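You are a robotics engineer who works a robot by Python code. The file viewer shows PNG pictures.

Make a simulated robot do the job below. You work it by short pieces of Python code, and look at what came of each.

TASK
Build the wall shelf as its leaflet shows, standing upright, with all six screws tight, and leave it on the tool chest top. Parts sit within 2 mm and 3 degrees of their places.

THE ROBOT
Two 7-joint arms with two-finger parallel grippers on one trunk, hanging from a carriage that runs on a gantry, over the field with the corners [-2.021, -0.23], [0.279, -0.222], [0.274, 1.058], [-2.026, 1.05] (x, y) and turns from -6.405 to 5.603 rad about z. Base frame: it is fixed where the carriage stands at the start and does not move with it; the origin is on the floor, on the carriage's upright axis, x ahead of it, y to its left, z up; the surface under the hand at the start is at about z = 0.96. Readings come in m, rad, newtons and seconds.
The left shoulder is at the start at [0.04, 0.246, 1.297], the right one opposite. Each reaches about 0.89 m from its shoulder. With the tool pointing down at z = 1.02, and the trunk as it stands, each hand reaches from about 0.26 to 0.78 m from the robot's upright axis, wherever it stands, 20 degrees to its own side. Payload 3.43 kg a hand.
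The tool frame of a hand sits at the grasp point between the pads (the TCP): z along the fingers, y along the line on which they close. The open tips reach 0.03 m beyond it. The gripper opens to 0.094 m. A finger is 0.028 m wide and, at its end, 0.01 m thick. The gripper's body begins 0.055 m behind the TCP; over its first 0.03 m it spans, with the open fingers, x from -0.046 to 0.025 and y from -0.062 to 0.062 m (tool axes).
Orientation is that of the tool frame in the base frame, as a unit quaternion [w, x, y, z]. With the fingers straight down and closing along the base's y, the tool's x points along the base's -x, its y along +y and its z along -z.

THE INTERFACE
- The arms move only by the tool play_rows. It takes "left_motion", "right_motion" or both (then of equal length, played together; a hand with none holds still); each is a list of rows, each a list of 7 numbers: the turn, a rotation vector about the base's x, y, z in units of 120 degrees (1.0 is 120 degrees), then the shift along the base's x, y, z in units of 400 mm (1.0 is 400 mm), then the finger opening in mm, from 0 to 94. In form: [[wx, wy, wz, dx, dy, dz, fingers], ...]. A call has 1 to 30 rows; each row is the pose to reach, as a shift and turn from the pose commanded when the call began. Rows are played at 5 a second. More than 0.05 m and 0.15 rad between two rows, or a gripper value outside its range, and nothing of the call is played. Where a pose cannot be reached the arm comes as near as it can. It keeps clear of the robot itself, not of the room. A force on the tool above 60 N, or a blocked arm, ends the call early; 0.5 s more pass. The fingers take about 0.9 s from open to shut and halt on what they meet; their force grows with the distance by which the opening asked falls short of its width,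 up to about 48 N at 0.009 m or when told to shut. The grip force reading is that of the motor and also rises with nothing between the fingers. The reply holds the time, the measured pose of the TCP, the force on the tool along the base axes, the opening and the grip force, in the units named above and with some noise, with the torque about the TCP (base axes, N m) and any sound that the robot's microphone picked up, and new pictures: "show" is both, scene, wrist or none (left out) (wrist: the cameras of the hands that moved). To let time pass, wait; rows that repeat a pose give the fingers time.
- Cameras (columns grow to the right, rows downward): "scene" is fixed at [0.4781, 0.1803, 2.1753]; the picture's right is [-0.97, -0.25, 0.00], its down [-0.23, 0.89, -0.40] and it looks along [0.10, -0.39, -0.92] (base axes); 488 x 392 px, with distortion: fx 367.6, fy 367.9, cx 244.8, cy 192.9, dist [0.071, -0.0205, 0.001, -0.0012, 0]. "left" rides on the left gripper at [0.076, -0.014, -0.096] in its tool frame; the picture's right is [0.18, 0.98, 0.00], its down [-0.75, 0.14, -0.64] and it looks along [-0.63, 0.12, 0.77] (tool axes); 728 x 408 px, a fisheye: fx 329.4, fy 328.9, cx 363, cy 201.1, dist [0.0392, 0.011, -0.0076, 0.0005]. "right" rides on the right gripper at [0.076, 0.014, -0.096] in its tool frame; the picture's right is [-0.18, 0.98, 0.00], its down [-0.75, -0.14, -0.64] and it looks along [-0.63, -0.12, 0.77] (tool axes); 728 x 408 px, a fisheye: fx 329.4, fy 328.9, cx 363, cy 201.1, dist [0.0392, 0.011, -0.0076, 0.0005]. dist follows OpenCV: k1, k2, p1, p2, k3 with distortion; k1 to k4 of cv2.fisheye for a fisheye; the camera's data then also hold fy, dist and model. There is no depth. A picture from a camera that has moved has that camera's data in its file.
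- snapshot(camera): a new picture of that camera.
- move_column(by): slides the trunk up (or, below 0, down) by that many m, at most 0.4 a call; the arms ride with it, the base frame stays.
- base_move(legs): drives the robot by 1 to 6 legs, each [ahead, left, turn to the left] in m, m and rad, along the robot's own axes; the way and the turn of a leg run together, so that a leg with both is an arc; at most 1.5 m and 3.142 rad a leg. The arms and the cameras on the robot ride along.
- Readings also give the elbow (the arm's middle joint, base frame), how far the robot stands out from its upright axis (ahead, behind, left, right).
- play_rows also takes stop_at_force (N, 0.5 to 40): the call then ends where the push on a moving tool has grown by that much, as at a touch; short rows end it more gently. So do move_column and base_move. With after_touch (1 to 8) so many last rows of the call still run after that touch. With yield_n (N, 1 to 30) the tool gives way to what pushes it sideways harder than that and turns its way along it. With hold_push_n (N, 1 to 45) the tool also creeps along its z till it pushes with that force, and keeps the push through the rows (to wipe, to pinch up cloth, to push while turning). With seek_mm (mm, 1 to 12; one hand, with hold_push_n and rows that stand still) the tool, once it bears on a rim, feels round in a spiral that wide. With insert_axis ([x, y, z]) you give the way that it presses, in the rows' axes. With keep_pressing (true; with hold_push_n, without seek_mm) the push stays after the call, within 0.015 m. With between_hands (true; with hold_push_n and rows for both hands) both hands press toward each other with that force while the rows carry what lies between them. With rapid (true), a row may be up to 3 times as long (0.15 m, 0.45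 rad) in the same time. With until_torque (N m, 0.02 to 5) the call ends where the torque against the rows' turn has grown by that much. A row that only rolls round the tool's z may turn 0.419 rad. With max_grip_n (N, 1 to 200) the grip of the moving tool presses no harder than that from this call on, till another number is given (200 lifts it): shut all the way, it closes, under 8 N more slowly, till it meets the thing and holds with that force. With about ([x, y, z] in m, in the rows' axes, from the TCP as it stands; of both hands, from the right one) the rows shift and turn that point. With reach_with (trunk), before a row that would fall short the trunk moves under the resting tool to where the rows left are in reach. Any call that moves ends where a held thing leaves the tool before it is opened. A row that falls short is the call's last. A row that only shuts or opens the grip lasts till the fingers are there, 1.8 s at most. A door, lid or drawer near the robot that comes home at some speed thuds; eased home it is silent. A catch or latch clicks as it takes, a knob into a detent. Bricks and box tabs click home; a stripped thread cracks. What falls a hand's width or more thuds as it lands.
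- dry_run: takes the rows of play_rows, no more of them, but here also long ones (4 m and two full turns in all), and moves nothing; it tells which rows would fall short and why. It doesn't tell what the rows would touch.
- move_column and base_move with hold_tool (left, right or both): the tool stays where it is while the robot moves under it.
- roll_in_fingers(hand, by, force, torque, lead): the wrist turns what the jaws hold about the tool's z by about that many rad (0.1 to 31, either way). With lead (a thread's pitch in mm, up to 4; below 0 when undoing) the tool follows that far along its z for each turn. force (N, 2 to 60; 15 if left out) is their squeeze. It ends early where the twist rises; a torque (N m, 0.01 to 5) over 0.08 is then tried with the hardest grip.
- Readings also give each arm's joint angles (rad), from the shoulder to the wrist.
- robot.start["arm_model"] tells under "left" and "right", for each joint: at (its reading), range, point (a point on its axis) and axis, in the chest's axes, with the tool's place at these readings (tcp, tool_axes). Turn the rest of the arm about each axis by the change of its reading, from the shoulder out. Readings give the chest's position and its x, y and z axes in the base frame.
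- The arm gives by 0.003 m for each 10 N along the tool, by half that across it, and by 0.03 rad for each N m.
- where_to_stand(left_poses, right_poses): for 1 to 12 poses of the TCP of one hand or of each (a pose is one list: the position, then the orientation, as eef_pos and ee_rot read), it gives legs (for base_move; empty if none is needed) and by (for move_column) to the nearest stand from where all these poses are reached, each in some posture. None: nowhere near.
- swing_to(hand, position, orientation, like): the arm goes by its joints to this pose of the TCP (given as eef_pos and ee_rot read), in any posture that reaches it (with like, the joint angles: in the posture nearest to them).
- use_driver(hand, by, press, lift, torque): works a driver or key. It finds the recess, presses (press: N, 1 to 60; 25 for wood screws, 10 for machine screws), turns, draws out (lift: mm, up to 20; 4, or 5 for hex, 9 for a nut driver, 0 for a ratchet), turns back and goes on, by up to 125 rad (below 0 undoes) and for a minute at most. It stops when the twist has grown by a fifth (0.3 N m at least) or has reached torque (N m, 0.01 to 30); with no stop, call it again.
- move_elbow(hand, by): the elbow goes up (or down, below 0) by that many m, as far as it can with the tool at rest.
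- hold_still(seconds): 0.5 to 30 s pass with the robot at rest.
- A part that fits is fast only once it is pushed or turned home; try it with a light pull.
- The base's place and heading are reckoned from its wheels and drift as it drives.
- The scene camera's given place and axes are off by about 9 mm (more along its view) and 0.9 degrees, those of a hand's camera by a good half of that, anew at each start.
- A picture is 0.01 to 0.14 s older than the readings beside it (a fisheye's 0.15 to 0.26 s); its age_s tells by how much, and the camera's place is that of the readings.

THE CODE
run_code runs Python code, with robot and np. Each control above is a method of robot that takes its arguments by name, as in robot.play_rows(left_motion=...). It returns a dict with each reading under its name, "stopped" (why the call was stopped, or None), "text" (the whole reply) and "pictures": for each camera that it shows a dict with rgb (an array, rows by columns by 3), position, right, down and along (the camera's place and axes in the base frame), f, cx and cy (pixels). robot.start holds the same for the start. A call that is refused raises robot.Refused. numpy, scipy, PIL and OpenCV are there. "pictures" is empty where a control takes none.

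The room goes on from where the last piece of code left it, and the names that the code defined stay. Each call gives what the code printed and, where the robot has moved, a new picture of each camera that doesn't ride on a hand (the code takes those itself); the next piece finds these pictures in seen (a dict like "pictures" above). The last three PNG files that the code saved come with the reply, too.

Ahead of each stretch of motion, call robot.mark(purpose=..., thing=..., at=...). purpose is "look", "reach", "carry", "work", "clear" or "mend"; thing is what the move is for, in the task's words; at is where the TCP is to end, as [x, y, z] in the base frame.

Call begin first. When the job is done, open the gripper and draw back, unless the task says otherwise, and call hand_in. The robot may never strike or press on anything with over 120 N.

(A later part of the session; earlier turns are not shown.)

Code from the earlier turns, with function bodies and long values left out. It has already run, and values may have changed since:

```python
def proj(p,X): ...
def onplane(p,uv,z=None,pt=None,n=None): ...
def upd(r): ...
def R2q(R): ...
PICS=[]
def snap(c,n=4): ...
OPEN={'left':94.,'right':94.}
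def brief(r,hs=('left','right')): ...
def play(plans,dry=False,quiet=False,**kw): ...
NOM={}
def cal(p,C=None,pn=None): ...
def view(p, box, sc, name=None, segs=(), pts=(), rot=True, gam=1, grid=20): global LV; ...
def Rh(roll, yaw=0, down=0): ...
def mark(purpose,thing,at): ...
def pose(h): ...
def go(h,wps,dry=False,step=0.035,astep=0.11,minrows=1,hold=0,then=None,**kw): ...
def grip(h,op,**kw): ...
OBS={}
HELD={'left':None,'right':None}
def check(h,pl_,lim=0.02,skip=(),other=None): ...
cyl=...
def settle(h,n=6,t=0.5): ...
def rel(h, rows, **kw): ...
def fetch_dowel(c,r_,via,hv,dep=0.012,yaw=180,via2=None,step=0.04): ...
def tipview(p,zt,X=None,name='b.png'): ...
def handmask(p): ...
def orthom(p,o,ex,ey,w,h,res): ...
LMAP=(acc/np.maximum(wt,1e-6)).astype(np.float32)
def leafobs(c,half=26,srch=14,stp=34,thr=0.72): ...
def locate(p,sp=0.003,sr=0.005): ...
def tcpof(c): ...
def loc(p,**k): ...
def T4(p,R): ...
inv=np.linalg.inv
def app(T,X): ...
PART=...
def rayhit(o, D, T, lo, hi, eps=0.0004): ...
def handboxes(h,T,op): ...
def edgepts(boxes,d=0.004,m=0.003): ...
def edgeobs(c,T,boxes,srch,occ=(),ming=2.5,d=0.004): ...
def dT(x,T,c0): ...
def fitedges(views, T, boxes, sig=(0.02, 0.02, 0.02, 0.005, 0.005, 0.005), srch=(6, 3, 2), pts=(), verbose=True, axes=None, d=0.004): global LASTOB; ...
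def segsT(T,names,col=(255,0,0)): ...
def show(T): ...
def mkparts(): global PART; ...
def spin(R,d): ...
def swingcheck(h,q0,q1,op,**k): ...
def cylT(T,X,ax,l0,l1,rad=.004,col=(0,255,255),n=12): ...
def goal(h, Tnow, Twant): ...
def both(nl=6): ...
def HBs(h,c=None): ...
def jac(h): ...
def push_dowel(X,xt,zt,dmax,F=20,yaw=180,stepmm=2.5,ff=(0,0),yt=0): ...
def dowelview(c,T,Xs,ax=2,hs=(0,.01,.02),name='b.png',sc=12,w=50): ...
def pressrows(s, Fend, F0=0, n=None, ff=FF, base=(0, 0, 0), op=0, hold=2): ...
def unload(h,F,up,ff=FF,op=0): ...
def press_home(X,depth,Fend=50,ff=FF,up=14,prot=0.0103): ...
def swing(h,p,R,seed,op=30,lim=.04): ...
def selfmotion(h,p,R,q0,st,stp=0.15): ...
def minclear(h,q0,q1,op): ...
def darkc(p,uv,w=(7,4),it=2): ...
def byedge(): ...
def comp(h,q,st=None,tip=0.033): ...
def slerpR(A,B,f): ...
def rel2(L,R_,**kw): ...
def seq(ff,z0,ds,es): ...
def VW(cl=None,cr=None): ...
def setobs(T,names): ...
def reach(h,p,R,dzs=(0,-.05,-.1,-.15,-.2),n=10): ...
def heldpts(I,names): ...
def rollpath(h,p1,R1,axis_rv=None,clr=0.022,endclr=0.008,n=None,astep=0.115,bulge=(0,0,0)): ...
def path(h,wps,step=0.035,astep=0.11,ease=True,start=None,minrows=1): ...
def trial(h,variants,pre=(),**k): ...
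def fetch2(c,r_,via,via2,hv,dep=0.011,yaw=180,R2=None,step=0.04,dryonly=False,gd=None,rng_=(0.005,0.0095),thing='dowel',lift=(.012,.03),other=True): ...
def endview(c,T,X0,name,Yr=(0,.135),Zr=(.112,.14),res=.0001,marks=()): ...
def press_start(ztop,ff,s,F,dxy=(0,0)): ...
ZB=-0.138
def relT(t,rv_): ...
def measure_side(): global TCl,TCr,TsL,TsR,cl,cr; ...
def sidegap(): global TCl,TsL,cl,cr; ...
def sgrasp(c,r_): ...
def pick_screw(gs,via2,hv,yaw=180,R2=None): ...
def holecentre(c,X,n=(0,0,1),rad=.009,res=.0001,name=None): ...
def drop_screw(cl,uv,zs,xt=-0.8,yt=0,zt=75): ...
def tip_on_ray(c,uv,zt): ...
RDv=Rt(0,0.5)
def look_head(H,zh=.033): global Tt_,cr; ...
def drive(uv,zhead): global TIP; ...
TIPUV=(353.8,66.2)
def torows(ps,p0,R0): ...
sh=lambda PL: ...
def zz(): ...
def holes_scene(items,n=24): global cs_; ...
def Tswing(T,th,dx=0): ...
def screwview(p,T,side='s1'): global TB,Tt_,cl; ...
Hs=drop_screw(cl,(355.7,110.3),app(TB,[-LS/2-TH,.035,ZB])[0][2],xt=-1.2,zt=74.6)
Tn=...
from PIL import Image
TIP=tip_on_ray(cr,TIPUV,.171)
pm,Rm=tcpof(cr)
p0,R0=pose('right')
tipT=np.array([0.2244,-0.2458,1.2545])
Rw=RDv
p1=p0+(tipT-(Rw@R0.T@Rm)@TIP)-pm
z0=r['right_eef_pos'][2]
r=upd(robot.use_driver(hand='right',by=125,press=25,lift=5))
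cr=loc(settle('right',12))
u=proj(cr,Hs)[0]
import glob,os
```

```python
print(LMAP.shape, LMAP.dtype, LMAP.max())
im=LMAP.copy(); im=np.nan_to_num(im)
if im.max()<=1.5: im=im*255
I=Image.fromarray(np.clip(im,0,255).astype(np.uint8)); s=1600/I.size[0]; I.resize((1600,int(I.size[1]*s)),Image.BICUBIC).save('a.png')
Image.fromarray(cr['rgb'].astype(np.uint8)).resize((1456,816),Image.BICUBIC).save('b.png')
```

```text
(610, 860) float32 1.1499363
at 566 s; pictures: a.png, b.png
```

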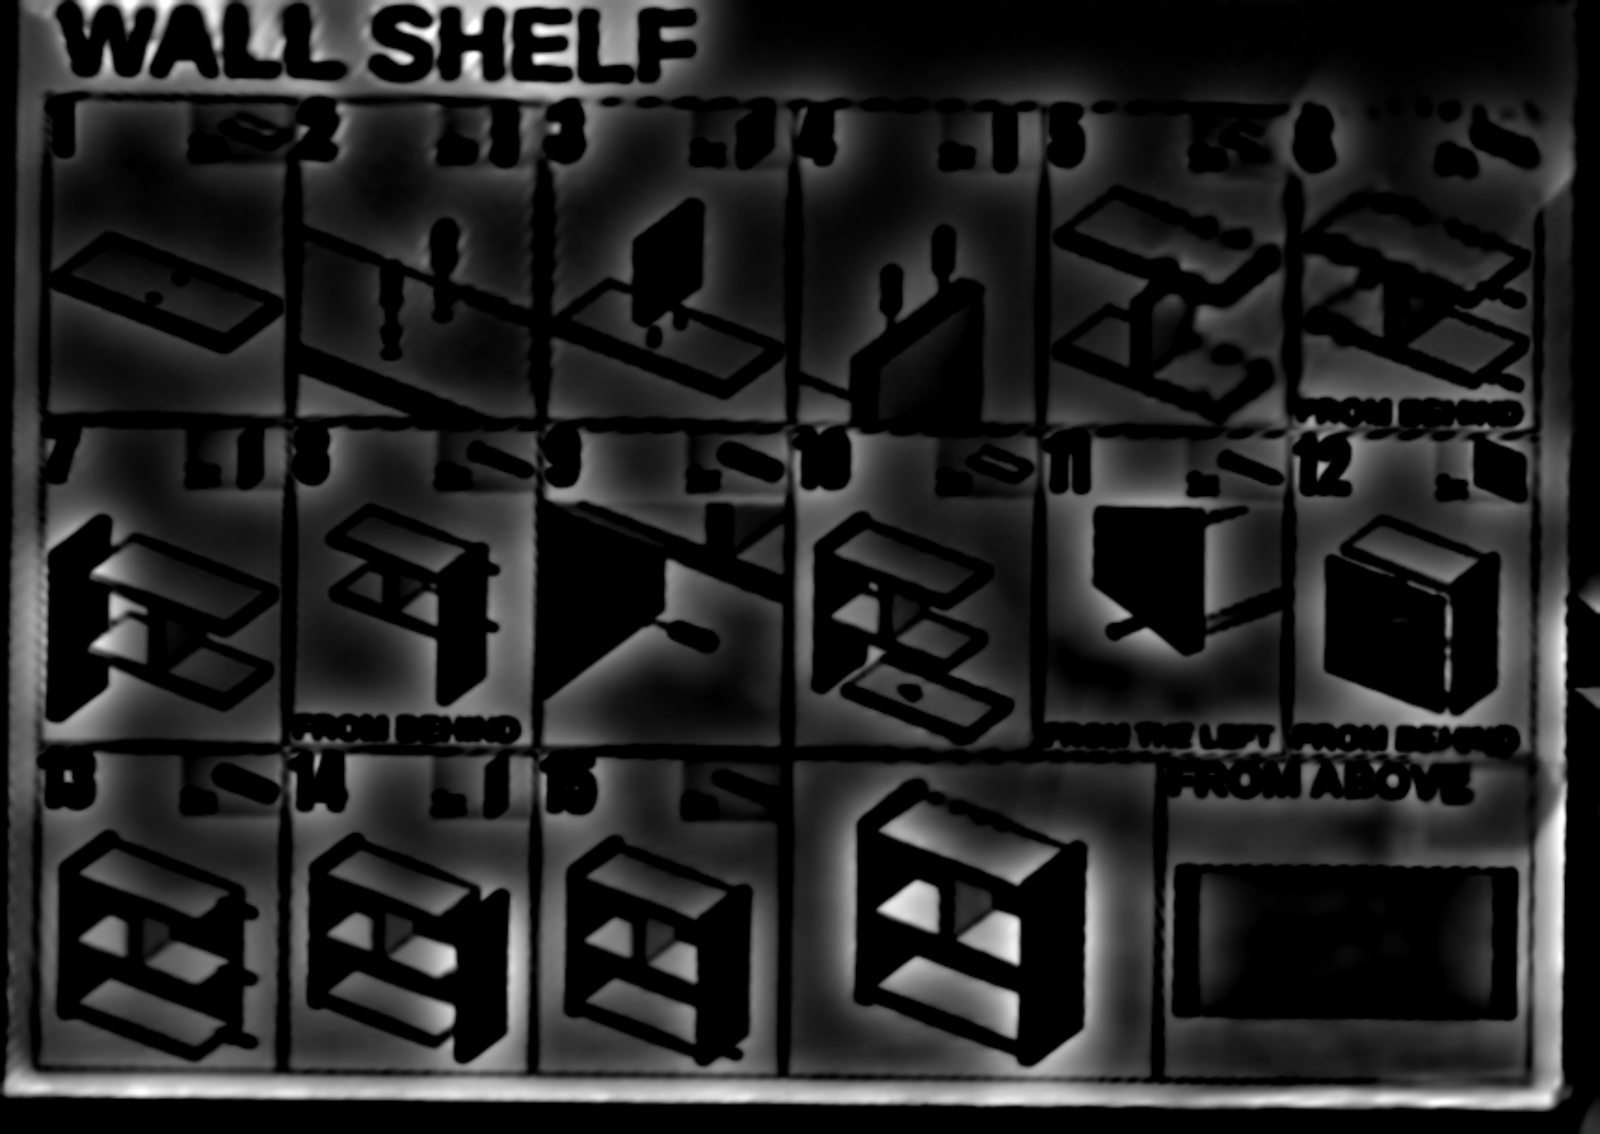

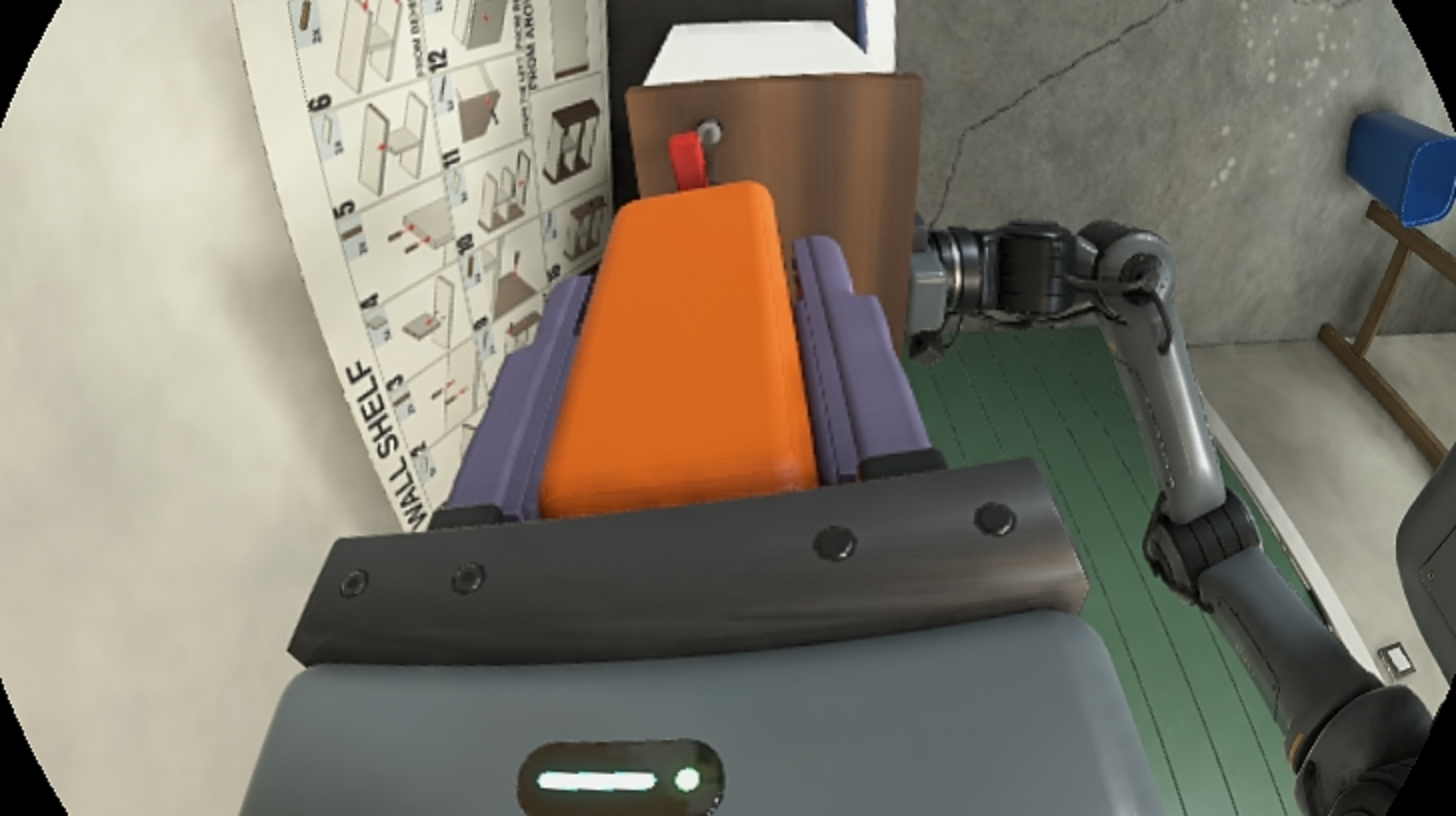

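```python
for p in PICS[-60:]:
    st=p['st']; h=p['cam']
    print(p['id'],h,st.get('time_s'), st.get((h if h!='scene' else 'left')+'_eef_pos'), st.get((h if h!='scene' else 'left')+'_opening'))
```

```text
100 left 319.8 [0.718, -0.2986, 1.0698] 0.0205
101 left 325.6 [0.3929, -0.2427, 1.3246] 0.0086
102 left 328.5 [0.3942, -0.2422, 1.2989] 0.0086
103 scene 328.5 [0.3942, -0.2422, 1.2989] 0.0086
104 left 335.2 [0.296, -0.1232, 1.0919] 0.0457
105 right 335.2 [0.0463, -0.3586, 1.2076] 0.0701
106 left 338.6 [0.2979, -0.1924, 1.0945] 0.0189
107 right 338.6 [0.0447, -0.3593, 1.1363] 0.0463
108 right 340.8 [0.0461, -0.3577, 1.2291] 0.0462
109 scene 340.8 [0.2979, -0.1921, 1.0955] 0.0189
110 right 344.9 [0.2623, -0.243, 1.458] 0.0462
111 scene 344.9 [0.2979, -0.1922, 1.0955] 0.0189
112 right 371.2 [0.2599, -0.2385, 1.4602] 0.0462
113 scene 371.2 [0.2978, -0.1922, 1.0955] 0.0189
114 left 371.2 [0.2978, -0.1922, 1.0955] 0.0189
115 right 373.4 [0.3975, -0.2408, 1.4624] 0.0462
116 right 400.4 [0.3946, -0.2408, 1.4403] 0.0462
117 left 403.6 [0.2979, -0.1922, 1.0954] 0.0189
118 right 403.6 [0.0006, -0.2692, 1.4202] 0.0462
119 left 406.0 [0.2975, -0.1922, 1.1169] 0.0189
120 left 412.7 [0.2984, -0.1939, 1.1201] 0.0189
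121 left 415.2 [0.2981, -0.1934, 1.11] 0.0189
122 left 428.6 [0.4628, -0.1885, 1.0297] 0.006
123 left 431.9 [0.4604, -0.1853, 1.0105] 0.006
124 left 434.8 [0.4703, -0.1876, 1.0603] 0.0301
125 left 442.7 [1.0184, -0.2535, 1.1511] 0.0401
126 scene 442.7 [1.0184, -0.2535, 1.1511] 0.0401
127 left 445.6 [1.0198, -0.2619, 1.0743] 0.0193
128 left 454.0 [0.4634, -0.1688, 1.0976] 0.0193
129 scene 454.0 [0.4634, -0.1688, 1.0976] 0.0193
130 scene 454.0 [0.4634, -0.1688, 1.0976] 0.0193
131 left 460.9 [0.4621, -0.1682, 1.0717] 0.0193
132 scene 460.9 [0.4621, -0.1682, 1.0717] 0.0193
133 left 464.2 [0.4634, -0.1675, 1.0649] 0.0193
134 scene 464.2 [0.4634, -0.1675, 1.0649] 0.0193
135 left 469.9 [0.2966, -0.1272, 1.1083] 0.0423
136 left 472.5 [0.2959, -0.1917, 1.11] 0.0187
137 left 476.6 [0.3217, -0.1914, 1.1676] 0.0188
138 scene 476.6 [0.3217, -0.1914, 1.1676] 0.0188
139 left 482.0 [0.3897, -0.1919, 1.1079] 0.0186
140 scene 482.0 [0.3897, -0.1919, 1.1079] 0.0186
141 scene 482.0 [0.3897, -0.1919, 1.1079] 0.0186
142 right 482.0 [0.0002, -0.2689, 1.4196] 0.0462
143 left 484.3 [0.3906, -0.1929, 1.0947] 0.0186
144 scene 484.3 [0.3906, -0.1929, 1.0947] 0.0186
145 left 490.1 [0.2213, -0.1018, 1.1639] 0.088
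146 left 496.2 [0.2255, -0.1829, 1.1709] 0.0192
147 scene 496.2 [0.2255, -0.1829, 1.1709] 0.0192
148 right 496.2 [0.0006, -0.2695, 1.4199] 0.0462
149 left 497.4 [0.2253, -0.1829, 1.1709] 0.0192
150 scene 497.4 [0.2253, -0.1829, 1.1709] 0.0192
151 left 504.7 [0.7146, -0.2388, 1.0743] 0.0201
152 left 511.1 [0.2259, -0.2454, 1.3267] 0.0083
153 left 514.2 [0.2234, -0.245, 1.2985] 0.0083
154 left 521.5 [0.3922, -0.1242, 1.0946] 0.0442
155 right 524.1 [0.2285, -0.2457, 1.4612] 0.0462
156 right 545.0 [0.2229, -0.2458, 1.4263] 0.0462
157 left 545.0 [0.3906, -0.1948, 1.0955] 0.0191
158 right 546.3 [0.221, -0.2461, 1.434] 0.0462
159 right 566.3 [0.2234, -0.2405, 1.4259] 0.0462
at 566 s; pictures: none, as the robot has not moved
```

```python
ims=[]
for i,box in ((152,(320,80,400,180)),(153,(320,80,400,180)),(151,(320,80,400,180))):
    ims.append(view(PICS[i],box,6,None,gam=.8,grid=20))
W=Image.new('RGB',(480*3,600)); [W.paste(m,(480*k,0)) for k,m in enumerate(ims)]; W.save('a.png')
ims=[]
for i in (112,116,158):
    ims.append(view(PICS[i],(335,35,375,85),12,None,gam=.8,grid=10))
W=Image.new('RGB',(480*3,600)); [W.paste(m,(480*k,0)) for k,m in enumerate(ims)]; W.save('b.png')
view(PICS[118],(300,60,560,300),5,'c.png',gam=.8)
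```

```text
at 566 s; pictures: a.png, b.png, c.png
```

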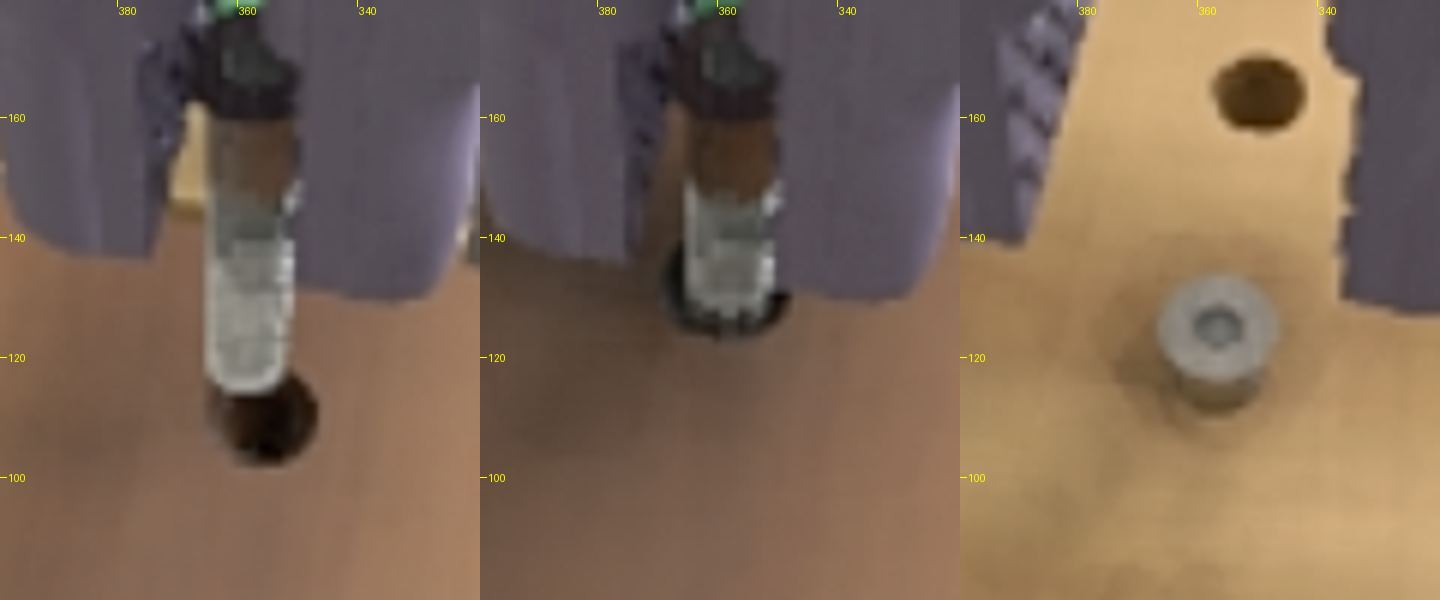

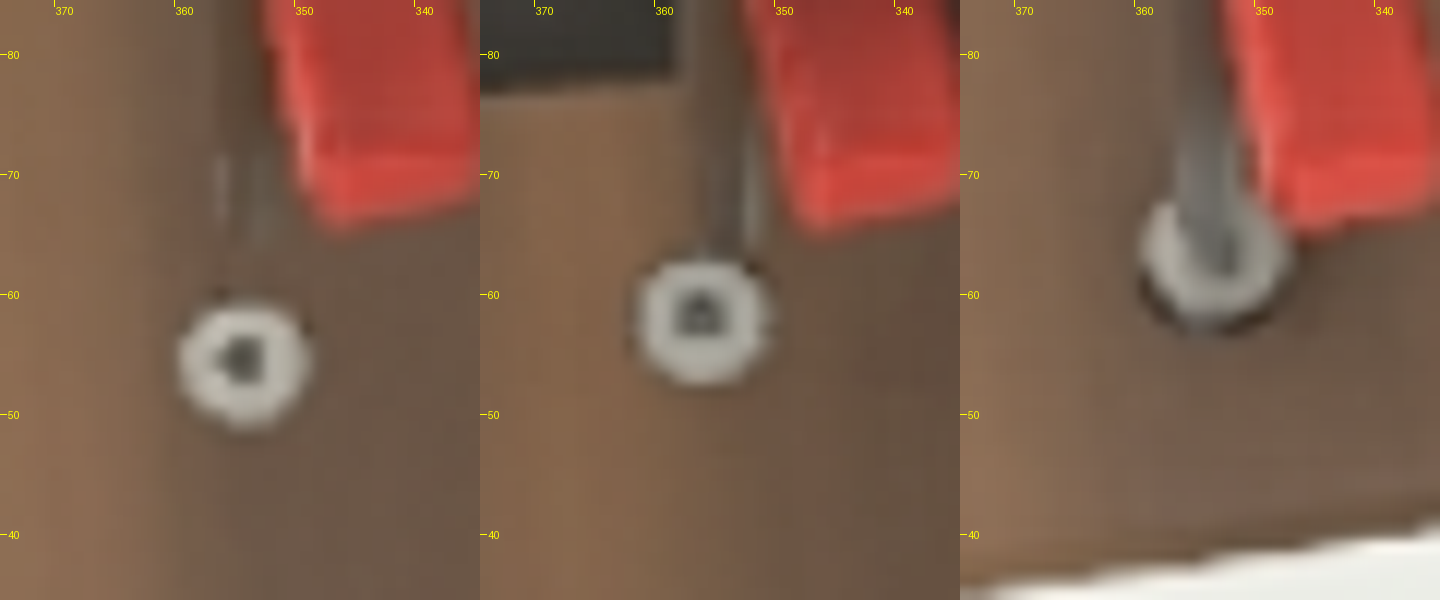

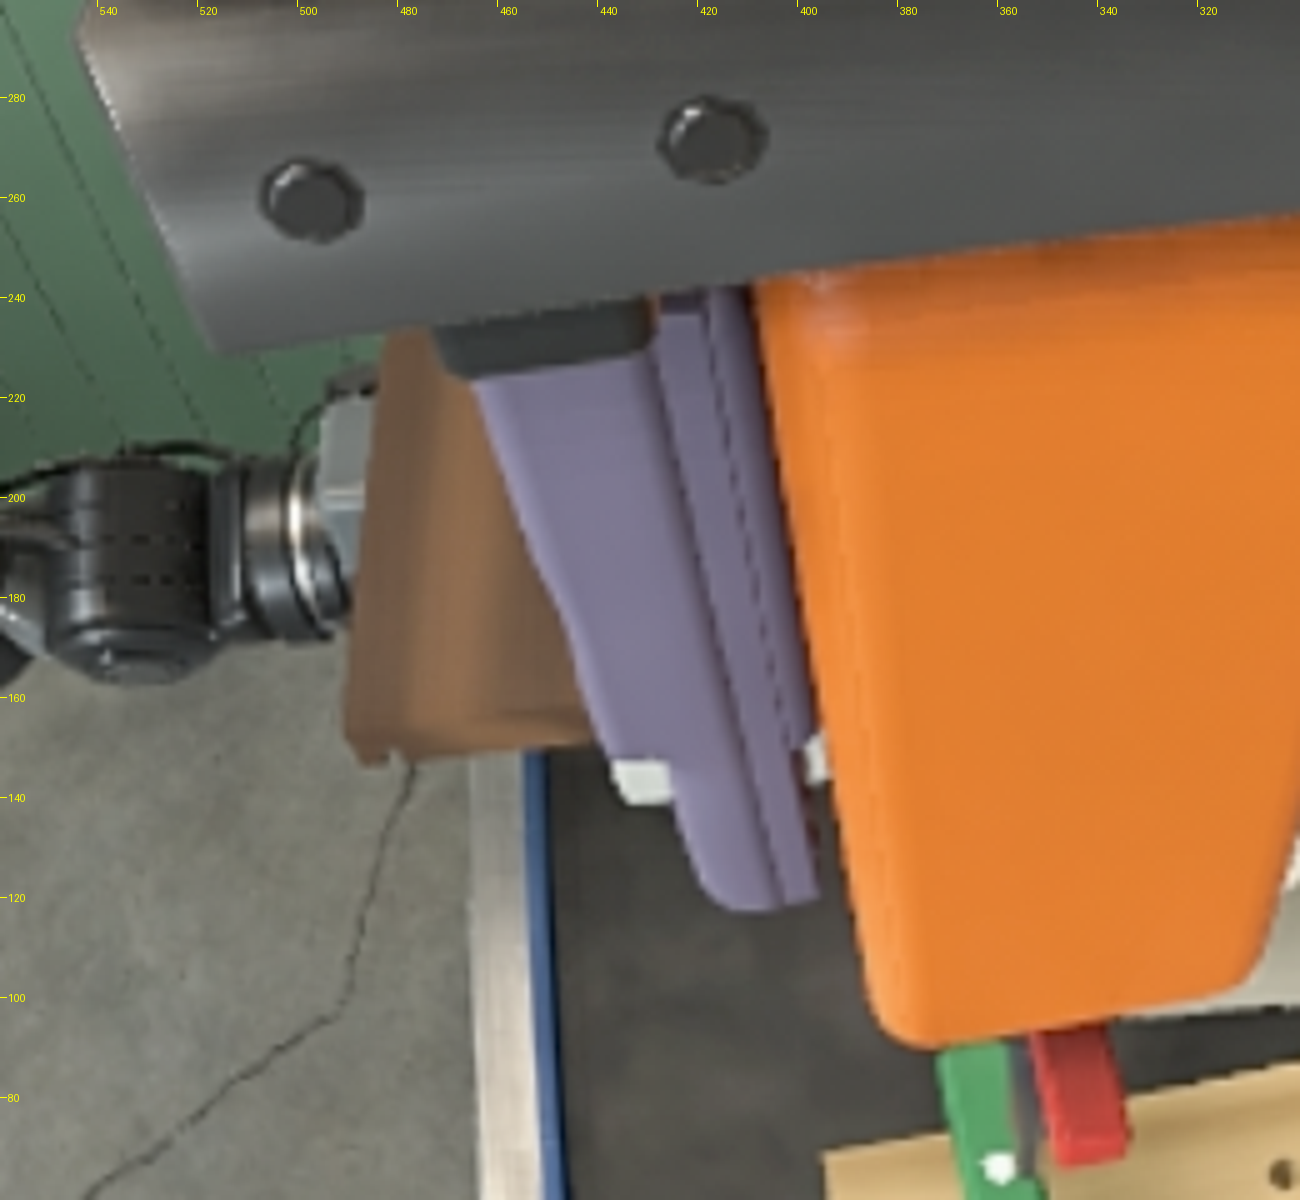

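```python
mark('work','screw',pose('right')[0]+[0,0,-.013])
for k in range(3):
    r=upd(robot.play_rows(right_motion=[[0,0,0,0,0,0,0]]*6,hold_push_n=28,keep_pressing=True)); brief(r,['right']); print('   left',r.get('left_force'),r.get('left_ft_torque'))
    if r['stopped']: break
```

```text
t=567.7 stopped=None
 right p=[0.2257, -0.2418, 1.4248] q=[0.0, -0.062, 0.998, 0.001] F=[-3.8, 1.7, 25.5] T=[0.3, 0.48, 0.96] open=0.0462 gf=46.5 j=[2.24, 0.27, -1.95, 1.82, -1.23, 0.58, 1.41]
 left_mean force: [1.44, 0.24, -0.18]
 right_mean force: [-1.72, 1.5, 19.37]
 right_still pressing with: 28
 right joints allow a turn about the tool's z of: [1.571, -4.712]
 heard: click
   left [3.4, -0.7, -0.1] [-0.18, 0.01, -1.01]
t=569.1 stopped=None
 right p=[0.2254, -0.2417, 1.4248] q=[0.0, -0.06, 0.998, 0.001] F=[-1.8, 1.6, 24.5] T=[0.32, 0.41, 0.87] open=0.0462 gf=46.4 j=[2.23, 0.27, -1.95, 1.82, -1.23, 0.58, 1.42]
 left_mean force: [2.89, -1.38, -0.13]
 right_mean force: [-2.2, 1.84, 24.87]
 right_still pressing with: 28
 right joints allow a turn about the tool's z of: [1.571, -4.712]
   left [3.2, -0.9, -1.1] [-0.35, 0.04, -0.85]
t=570.5 stopped=None
 right p=[0.2254, -0.2417, 1.4248] q=[0.0, -0.06, 0.998, 0.001] F=[-0.8, 2.0, 23.8] T=[0.36, 0.34, 0.86] open=0.0462 gf=47.0 j=[2.23, 0.27, -1.95, 1.82, -1.23, 0.58, 1.42]
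 left_mean force: [3.01, -1.37, -0.1]
 right_mean force: [-2.16, 1.87, 24.38]
 right_still pressing with: 28
 right joints allow a turn about the tool's z of: [1.571, -4.712]
   left [1.8, -1.7, 0.1] [0.29, -0.12, 0.06]
at 571 s; pictures: scene
```

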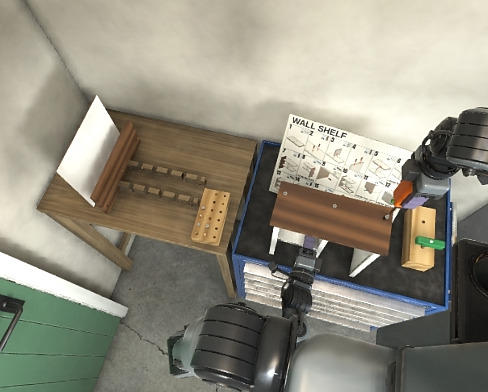

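```python
p0,R0=pose('right')
c0=dict(cr)
for cand in ([0.10,-0.36,1.45],[0.12,-0.35,1.45],[0.08,-0.35,1.43]):
    c=dict(cr); c['position']=np.array(cand)+RDv@NOM['right']['p']; Rc=RDv@NOM['right']['R']; c['right'],c['down'],c['along']=Rc[:,0],Rc[:,1],Rc[:,2]
    print(cand,proj(c,Hs),proj(c,Hs+[0,0,.014]))
print(OBS.keys())
```

```text
[0.1, -0.36, 1.45] [[483.7251 146.1688]] [[487.4669 152.8607]]
[0.12, -0.35, 1.45] [[475.3394 131.701 ]] [[479.0266 138.1273]]
[0.08, -0.35, 1.43] [[479.7208 172.1146]] [[483.275  179.7243]]
dict_keys(['mat', 'rimF', 'rimL', 'handles', 'table', 'wall', 'leaflet', 'block', 'comb', 'holder', 'tkey', 's2', 'back', 'mid', 'div', 'top', 'A_s1', 'A_bot', 'scr0'])
at 571 s; pictures: none, as the robot has not moved
```

```python
mark('look','screw',[0.10,-0.36,1.45])
r=rel('right',[(0,0,7,0),(0,0,16,0),(0,0,30,0)])
PL=path('right',[(np.array([0.10,-0.36,1.45]),RDv,0)]); check('right',PL)
r=play({'right':PL})
cr=loc(settle('right',14)); u=proj(cr,Hs)[0]; print(u)
S=cyl(Hs,Hs[2],Hs[2],rad=.005,col=(0,255,0))+cyl(Hs,Hs[2]+.014,Hs[2]+.014,rad=.005,col=(255,0,0))
view(cr,(u[0]-18,u[1]-14,u[0]+18,u[1]+20),22,'b.png',gam=.8,grid=5,segs=S)
view(cr,(u[0]-18,u[1]-14,u[0]+18,u[1]+20),22,'c.png',gam=.8,grid=5)
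view(cr,(420,40,620,260),5,'a.png',gam=.8,segs=segsT(Tn,[PART[n] for n in ('s1','bot')]))
```

```text
t=571.6 stopped=None
 right p=[0.2245, -0.24, 1.4433] q=[0.003, -0.046, 0.999, 0.0] F=[0.2, -0.4, -3.3] T=[0.06, 0.02, -0.03] open=0.0462 gf=46.7 j=[2.3, 0.27, -1.97, 1.82, -1.2, 0.63, 1.45]
 right joints allow a turn about the tool's z of: [1.571, -4.712]
rows 6 close: {('held', 'scr0'): (0.006, 0)}
t=573.5 stopped=None
 right p=[0.0987, -0.3605, 1.4484] q=[0.004, 0.0, 1.0, 0.001] F=[0.1, -0.7, -2.7] T=[0.0, -0.01, 0.02] open=0.0462 gf=46.7 j=[2.29, 0.32, -2.26, 1.45, -1.23, 0.72, 1.02]
 right joints allow a turn about the tool's z of: [2.094, -4.189]
located right 25 0.08 [-2.7 -1.1 -2.7  0.1  1.4  0.4]
[472.8456 149.2319]
at 574 s; pictures: scene, b.png, c.png, a.png
```

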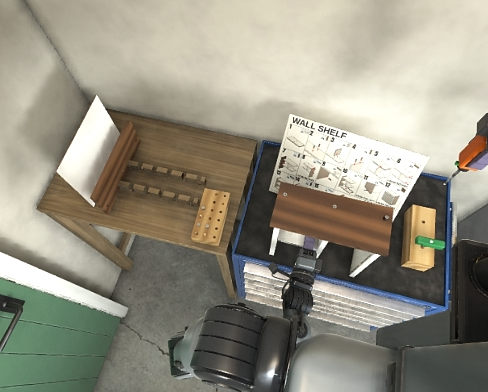

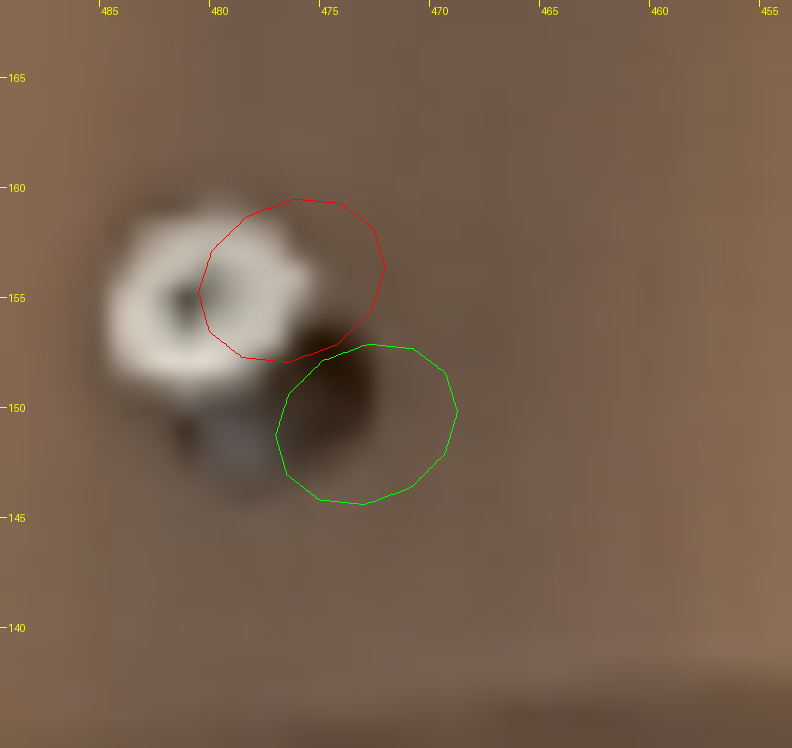

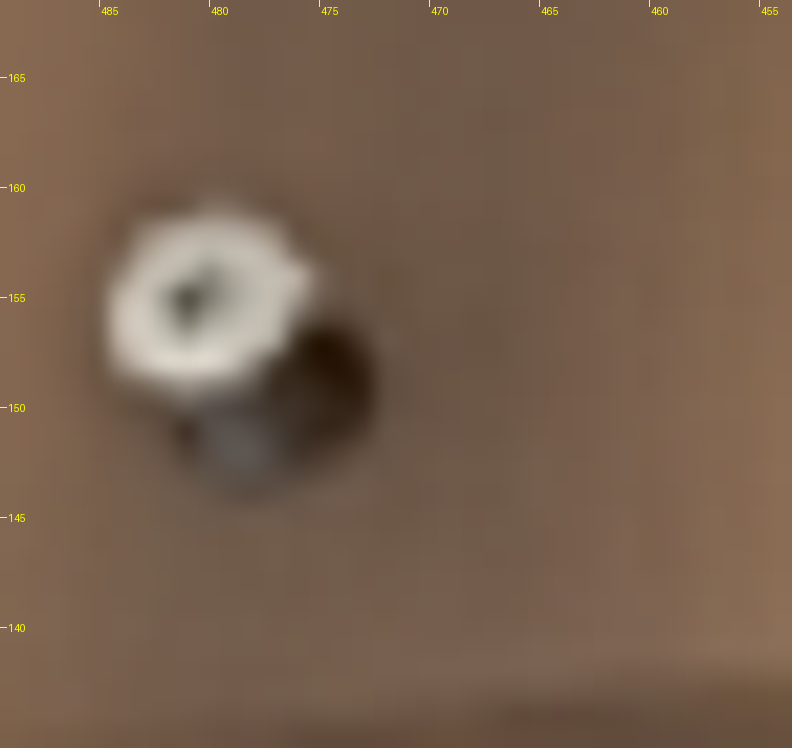

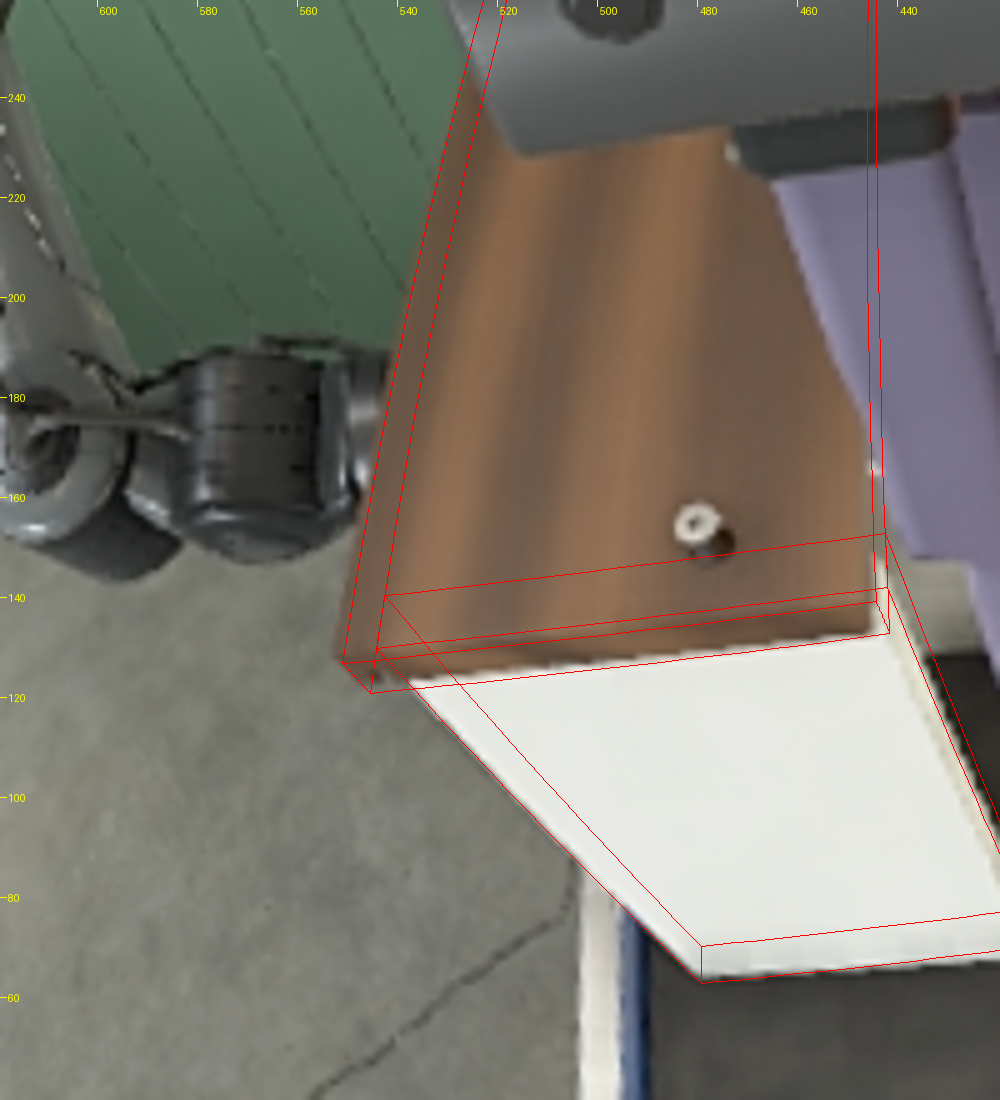

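```python
cs=cal(snap('scene',24))
occ=lambda T,names:[(T,*PART[n]) for n in names]
Ts1=fitedges([(cr,HBs('left'))],Tn,[PART['s1']],sig=(.01,.01,.03,.005,.005,.002)); byedge(); show(Ts1)
Tb=fitedges([(cr,HBs('left')+occ(Ts1,['s1']))],Ts1,[PART['bot']],sig=(.02,.02,.05,.003,.003,.001),srch=(4,2,2)); byedge(); show(inv(Ts1)@Tb)
for Y in (0,.035,.0905,.1305):
    print(Y,np.round((app(inv(Ts1)@Tb,[-.134,Y,ZB])[0]-[-.134,Y,ZB])*1000,2),np.round((app(inv(Ts1)@Tb,[.134,Y,ZB])[0]-[.134,Y,ZB])*1000,2))
view(cr,(395,45,570,175),8,'a.png',gam=.9,segs=segsT(Ts1,['s1','bot']))
view(cs,(340,190,410,290),10,'b.png',gam=.9,rot=False,segs=segsT(Ts1,['s1','bot']))
```

```text
delta (mrad,mm) [  1.1  -1.5 -15.3   1.1   0.5   0.8] sd [6.63 5.93 3.84 0.63 0.79 1.41] [(119, 0.14)]
   right {0: (3, 0.45), 2: (3, 0.01), 4: (32, 0.2), 5: (32, -0.08), 9: (45, 0.01), 10: (4, 0.26)}
[ 0.3635 -0.2798  1.0929] rotvec deg [ 0.96 89.92 -0.74]
delta (mrad,mm) [ -6.1   1.3 -49.1  -2.2  -0.6  -0.2] sd [1.4  2.45 3.12 0.4  0.2  0.92] [(223, 0.11)]
   right {0: (62, -0.08), 1: (64, 0.13), 2: (61, -0.0), 5: (32, 0.02), 8: (1, -0.27), 10: (3, 0.92)}
[-0.0001 -0.0073 -0.0055] rotvec deg [ 2.81  0.06 -0.36]
0 [-0.24  0.27 -5.21] [-0.24 -1.39 -5.52]
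0.035 [-0.02  0.23 -3.49] [-0.02 -1.43 -3.81]
0.0905 [ 0.33  0.16 -0.77] [ 0.32 -1.5  -1.09]
0.1305 [0.58 0.11 1.19] [ 0.57 -1.55  0.88]
at 574 s; pictures: a.png, b.png
```

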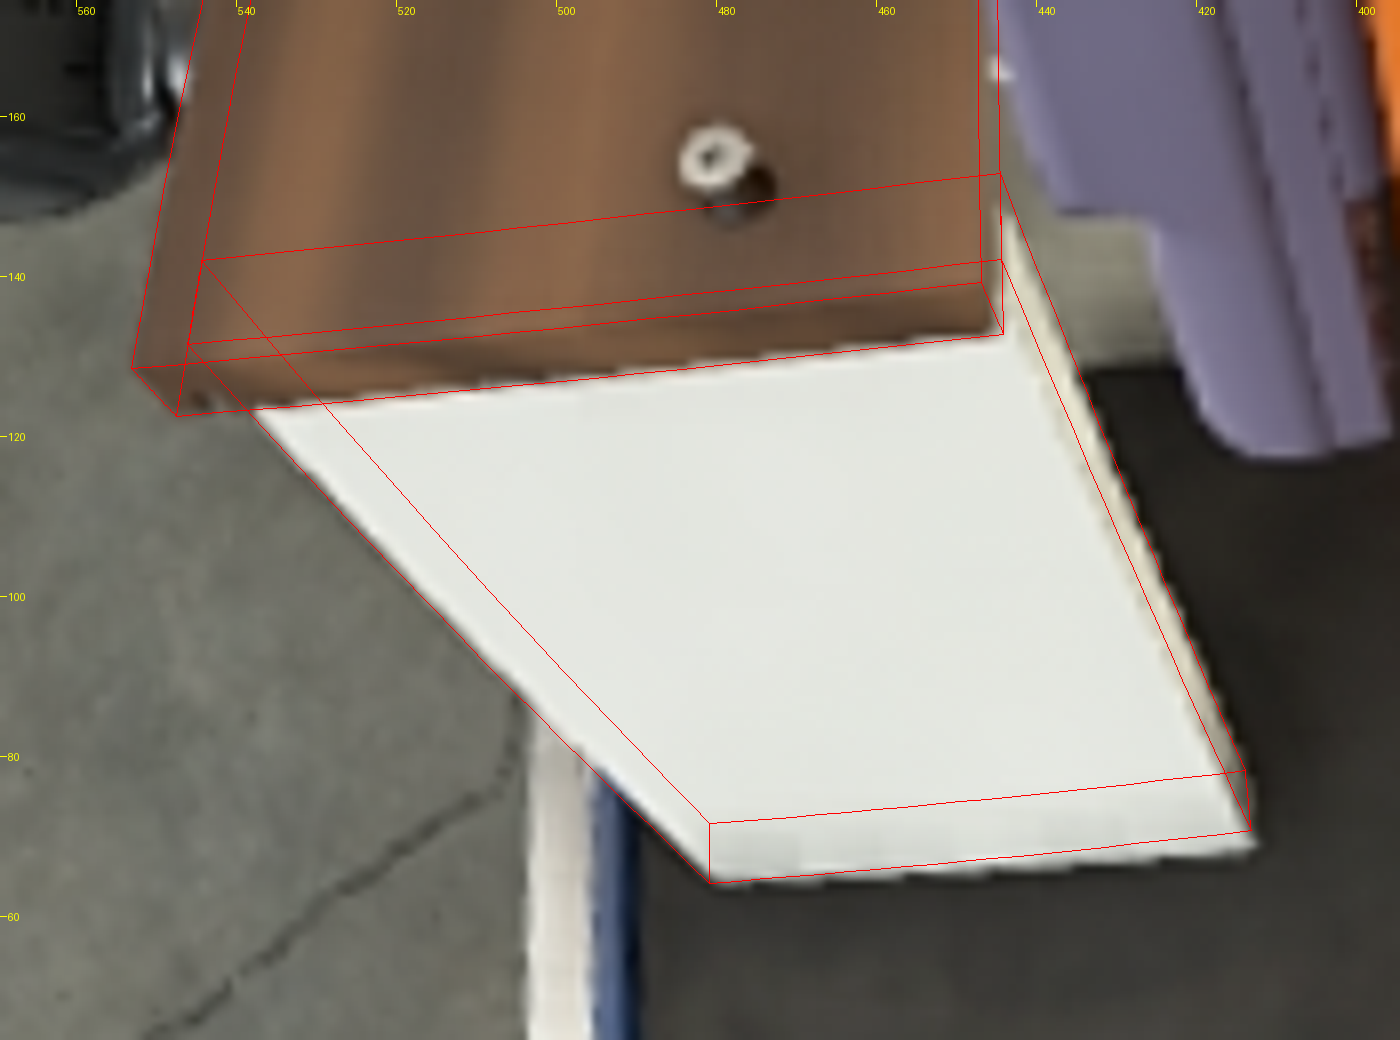

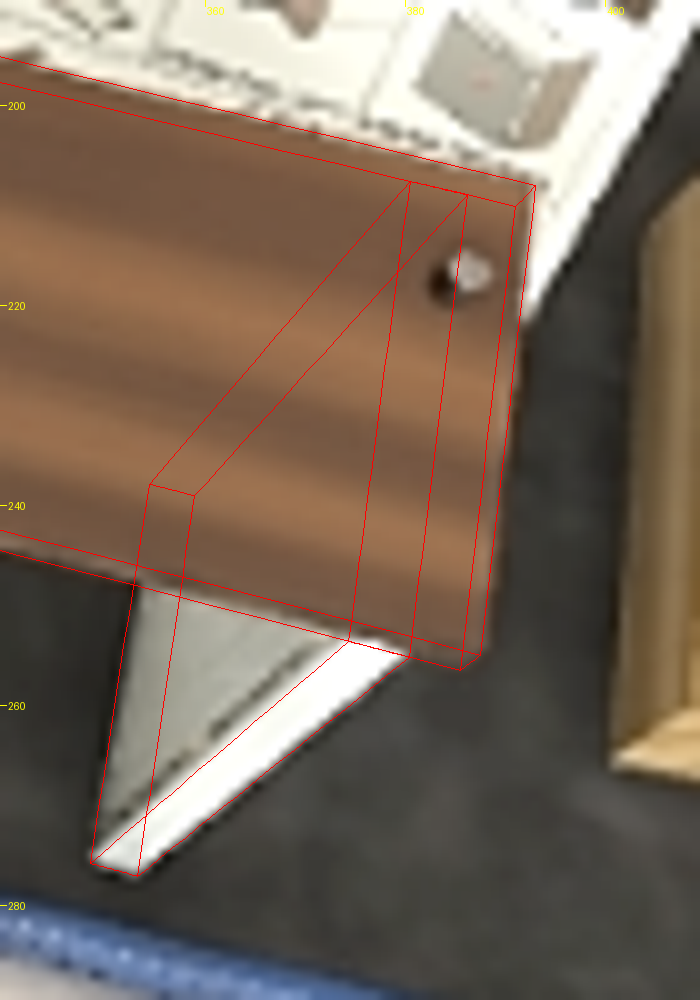

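```python
for i in (143,145,146,149):
    st=PICS[i]['st']; print(i,st['left_eef_pos'],st['left_ee_rot'],np.round(st['left_joint angles'],2),st['left_opening'],st['left_force'],st['left_ft_torque'])
print(np.round(Rh(0,0,0),2), R2q(Rh(0,0,0)))
r=upd(robot.hold_still(seconds=0.5)); brief(r)
cl=loc(snap('left',8)); print(tcpof(cl)[0],pose('left')[0])
Tw=fitedges([(cr,HBs('left')),(cs,HBs('left')+HBs('right'))],Ts1,[PART[n] for n in ('s1','mid','top','div')],sig=(.01,.01,.03,.005,.005,.002),srch=(3,2,2)); byedge(); show(Tw)
```

```text
143 [0.3906, -0.1929, 1.0947] [0.707, 0.707, -0.001, -0.003] [-0.07  0.42 -1.2   1.65  1.21  0.04 -1.22] 0.0186 [-0.2, 0.2, 1.0] [0.05, -0.18, -0.19]
145 [0.2213, -0.1018, 1.1639] [-0.498, -0.501, -0.496, 0.504] [-0.41 -0.01 -1.11  1.71  1.04  0.35 -0.15] 0.088 [0.2, 0.1, 0.8] [-0.01, 0.0, 0.03]
146 [0.2255, -0.1829, 1.1709] [0.496, 0.505, 0.498, -0.502] [-0.26 -0.04 -1.02  1.69  0.96  0.19 -0.15] 0.0192 [2.4, 0.7, 0.7] [-0.04, 0.04, 0.08]
149 [0.2253, -0.1829, 1.1709] [0.498, 0.502, 0.499, -0.501] [-0.26 -0.05 -1.02  1.68  0.97  0.2  -0.15] 0.0192 [0.3, -0.1, -0.1] [0.02, -0.02, -0.12]
[[-0.  1.  0.]
 [ 0.  0. -1.]
 [-1.  0. -0.]] [0.5, 0.5, 0.5000000000000001, -0.5]
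t=574.6 stopped=None
 left p=[0.3903, -0.1946, 1.0941] q=[0.706, 0.708, 0.001, 0.002] F=[1.5, -0.6, -1.0] T=[-0.64, -0.05, -0.06] open=0.0191 gf=47.9 j=[-0.13, 0.39, -1.1, 1.65, 1.14, 0.09, -1.25]
 right p=[0.0989, -0.3603, 1.4483] q=[0.004, 0.0, 1.0, 0.001] F=[-0.7, -0.7, -2.2] T=[-0.03, -0.01, 0.0] open=0.0462 gf=47.1 j=[2.29, 0.32, -2.26, 1.45, -1.23, 0.72, 1.02]
 left_mean force: [0.55, -0.14, 0.3]
 right_mean force: [0.02, 0.04, -3.27]
located left 40 0.05 [ 1.2  1.  -4.3  1.8  0.7 -2.7]
[ 0.3933 -0.1933  1.0921] [ 0.3919 -0.1943  1.0948]
delta (mrad,mm) [-6.2  3.2  0.5 -0.9 -0.8  0.2] sd [2.15 1.14 1.18 0.18 0.26 0.21] [(132, 0.16), (365, 0.35)]
   right {0: (3, 0.52), 2: (3, 0.21), 4: (32, 0.16), 5: (32, -0.11), 9: (46, -0.02), 10: (4, 0.18), 14: (5, 0.27), 17: (7, 0.31)}
   scene {0: (1, 1.06), 1: (1, -0.13), 2: (3, -0.46), 4: (32, 0.01), 6: (32, 0.17), 7: (1, 0.19), 8: (75, 0.04), 9: (75, 1.46), 11: (75, -0.45), 29: (11, -0.12), 33: (3, -0.58), 40: (6, 1.06), 42: (7, -0.08), 43: (9, -0.15), 45: (18, 1.0), 47: (16, -0.21)}
[ 0.3626 -0.2807  1.0935] rotvec deg [ 0.66 90.09 -0.99]
at 575 s; pictures: scene
```

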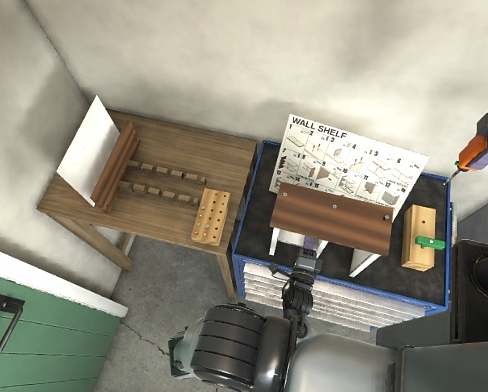

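```python
Tn=Tw; setobs(Tn,['mid','div','top','s1','bot']); HELD['left']=None
yawS=np.degrees(np.arctan2(Tn[1,2],Tn[0,2])); print('yaw',yawS)
RgB=Rh(0,yawS,0); gB=app(Tn,[-.078,.095,ZB])[0]+[0,0,.002]; print(gB)
p0,R0=pose('left'); preB=gB+RgB@np.array([0,0,-.075])
wps=[(p0+[0,.05,0],R0,42),(p0+[-.01,.088,.003],R0,42),(np.array([.31,-.09,1.135]),Rh(-45,0,0),42),(preB,RgB,42)]
OPEN['left']=42
PL=trial('left',{'a':wps},step=.04,astep=.13); OPEN['left']=0
```

```text
yaw -1.0495974958718384
[ 0.2265 -0.1829  1.1734]
a dry(16 rows): every row is in reach
rows 16 close: {('tip', 'mid'): (0.0109, 1), ('tip', 'div'): (0.0111, 1), ('fing', 'mid'): (0.0131, 0), ('fing', 'div'): (0.0118, 0), ('tip', 'A_bot'): (0.0129, 14)}
at 575 s; pictures: scene
```

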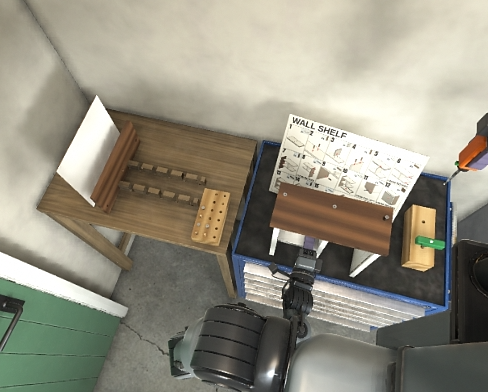

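```python
mark('mend','bottom panel',gB)
grip('left',42)
r=play({'left':PL})
cl,cr=both(10)
print(tcpof(cl)[0]-pose('left')[0])
Ts=fitedges([(cr,HBs('left')),(cl,HBs('right'))],Tn,[PART[n] for n in ('s1','mid','top','div')],sig=(.01,.01,.03,.005,.005,.002),srch=(4,2,2)); byedge(); show(Ts)
Tb=fitedges([(cr,HBs('left')+occ(Ts,['s1'])),(cl,HBs('right')+occ(Ts,['s1']))],Tswing(Ts,2.8),[PART['bot']],sig=(.02,.02,.05,.003,.003,.001),srch=(4,2,2)); byedge(); show(inv(Ts)@Tb)
view(cl,(0,0,728,408),2,'a.png',gam=.8,segs=segsT(Ts,['s1','mid'])+segsT(Tb,['bot'],(0,255,0)))
view(cr,(395,45,570,175),8,'b.png',gam=.9,segs=segsT(Ts,['s1','bot']))
```

```text
t=575.5 stopped=None
 left p=[0.3902, -0.1944, 1.0941] q=[0.706, 0.708, 0.001, 0.002] F=[-0.7, 0.5, 0.0] T=[0.01, -0.01, -0.01] open=0.0417 gf=0.1 j=[-0.13, 0.39, -1.1, 1.65, 1.14, 0.09, -1.25]
 left_mean force: [0.26, -0.22, -0.74]
 right_mean force: [-0.04, 0.23, -3.13]
 left joints allow a turn about the tool's z of: [1.745, -4.712]
t=579.1 stopped=None
 left p=[0.2268, -0.1077, 1.175] q=[0.495, 0.504, 0.497, -0.504] F=[0.4, 0.0, 0.1] T=[0.0, -0.03, -0.01] open=0.0417 gf=0.0 j=[-0.42, 0.0, -1.09, 1.77, 1.0, 0.31, -0.19]
 left joints allow a turn about the tool's z of: [2.967, -1.745]
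located left 74 0.05 [ 0.9  0.9  2.8 -0.4 -1.1 -4.5]
located right 24 0.08 [-2.6 -1.1 -2.6  0.2  1.3  0.3]
[-0.0001 -0.0012 -0.0046]
delta (mrad,mm) [ 1.8  2.1  6.9 -0.7 -0.8 -1. ] sd [0.88 0.47 0.46 0.07 0.09 0.05] [(131, 0.75), (423, 0.18)]
   right {0: (3, -0.89), 2: (2, -0.55), 4: (32, -0.4), 5: (32, -0.72), 8: (2, -0.96), 9: (45, 1.19), 10: (4, 1.43), 14: (4, 0.3), 17: (7, -0.1)}
   left {0: (1, 0.34), 2: (2, -0.36), 3: (3, 0.34), 4: (2, -0.18), 5: (26, -0.06), 7: (1, -0.7), 9: (49, -0.03), 10: (17, 0.08), 11: (58, -0.01), 12: (34, 0.02), 14: (40, 0.1), 15: (41, 0.05), 16: (28, -0.49), 21: (3, 0.13), 26: (24, 0.12), 27: (21, 0.07), 28: (31, 0.03), 33: (3, 0.07), 38: (3, -1.06), 45: (22, 0.67), 47: (14, 0.1)}
[ 0.3624 -0.2815  1.0924] rotvec deg [ 0.42 90.22 -0.6 ]
delta (mrad,mm) [ 3.2 -9.3  6.1  0.7  1.7 -2.2] sd [1.16 0.78 0.83 0.08 0.1  0.3 ] [(193, 0.16), (118, 0.37)]
   right {0: (33, -0.15), 1: (64, -0.12), 2: (61, 0.26), 5: (32, 0.01), 10: (3, 0.87)}
   left {0: (25, 0.01), 2: (28, -0.49), 3: (30, 0.64), 4: (32, 0.19), 9: (3, -0.05)}
[ 0.0012 -0.0041 -0.0035] rotvec deg [ 2.45 -0.53  0.2 ]
at 580 s; pictures: scene, a.png, b.png
```

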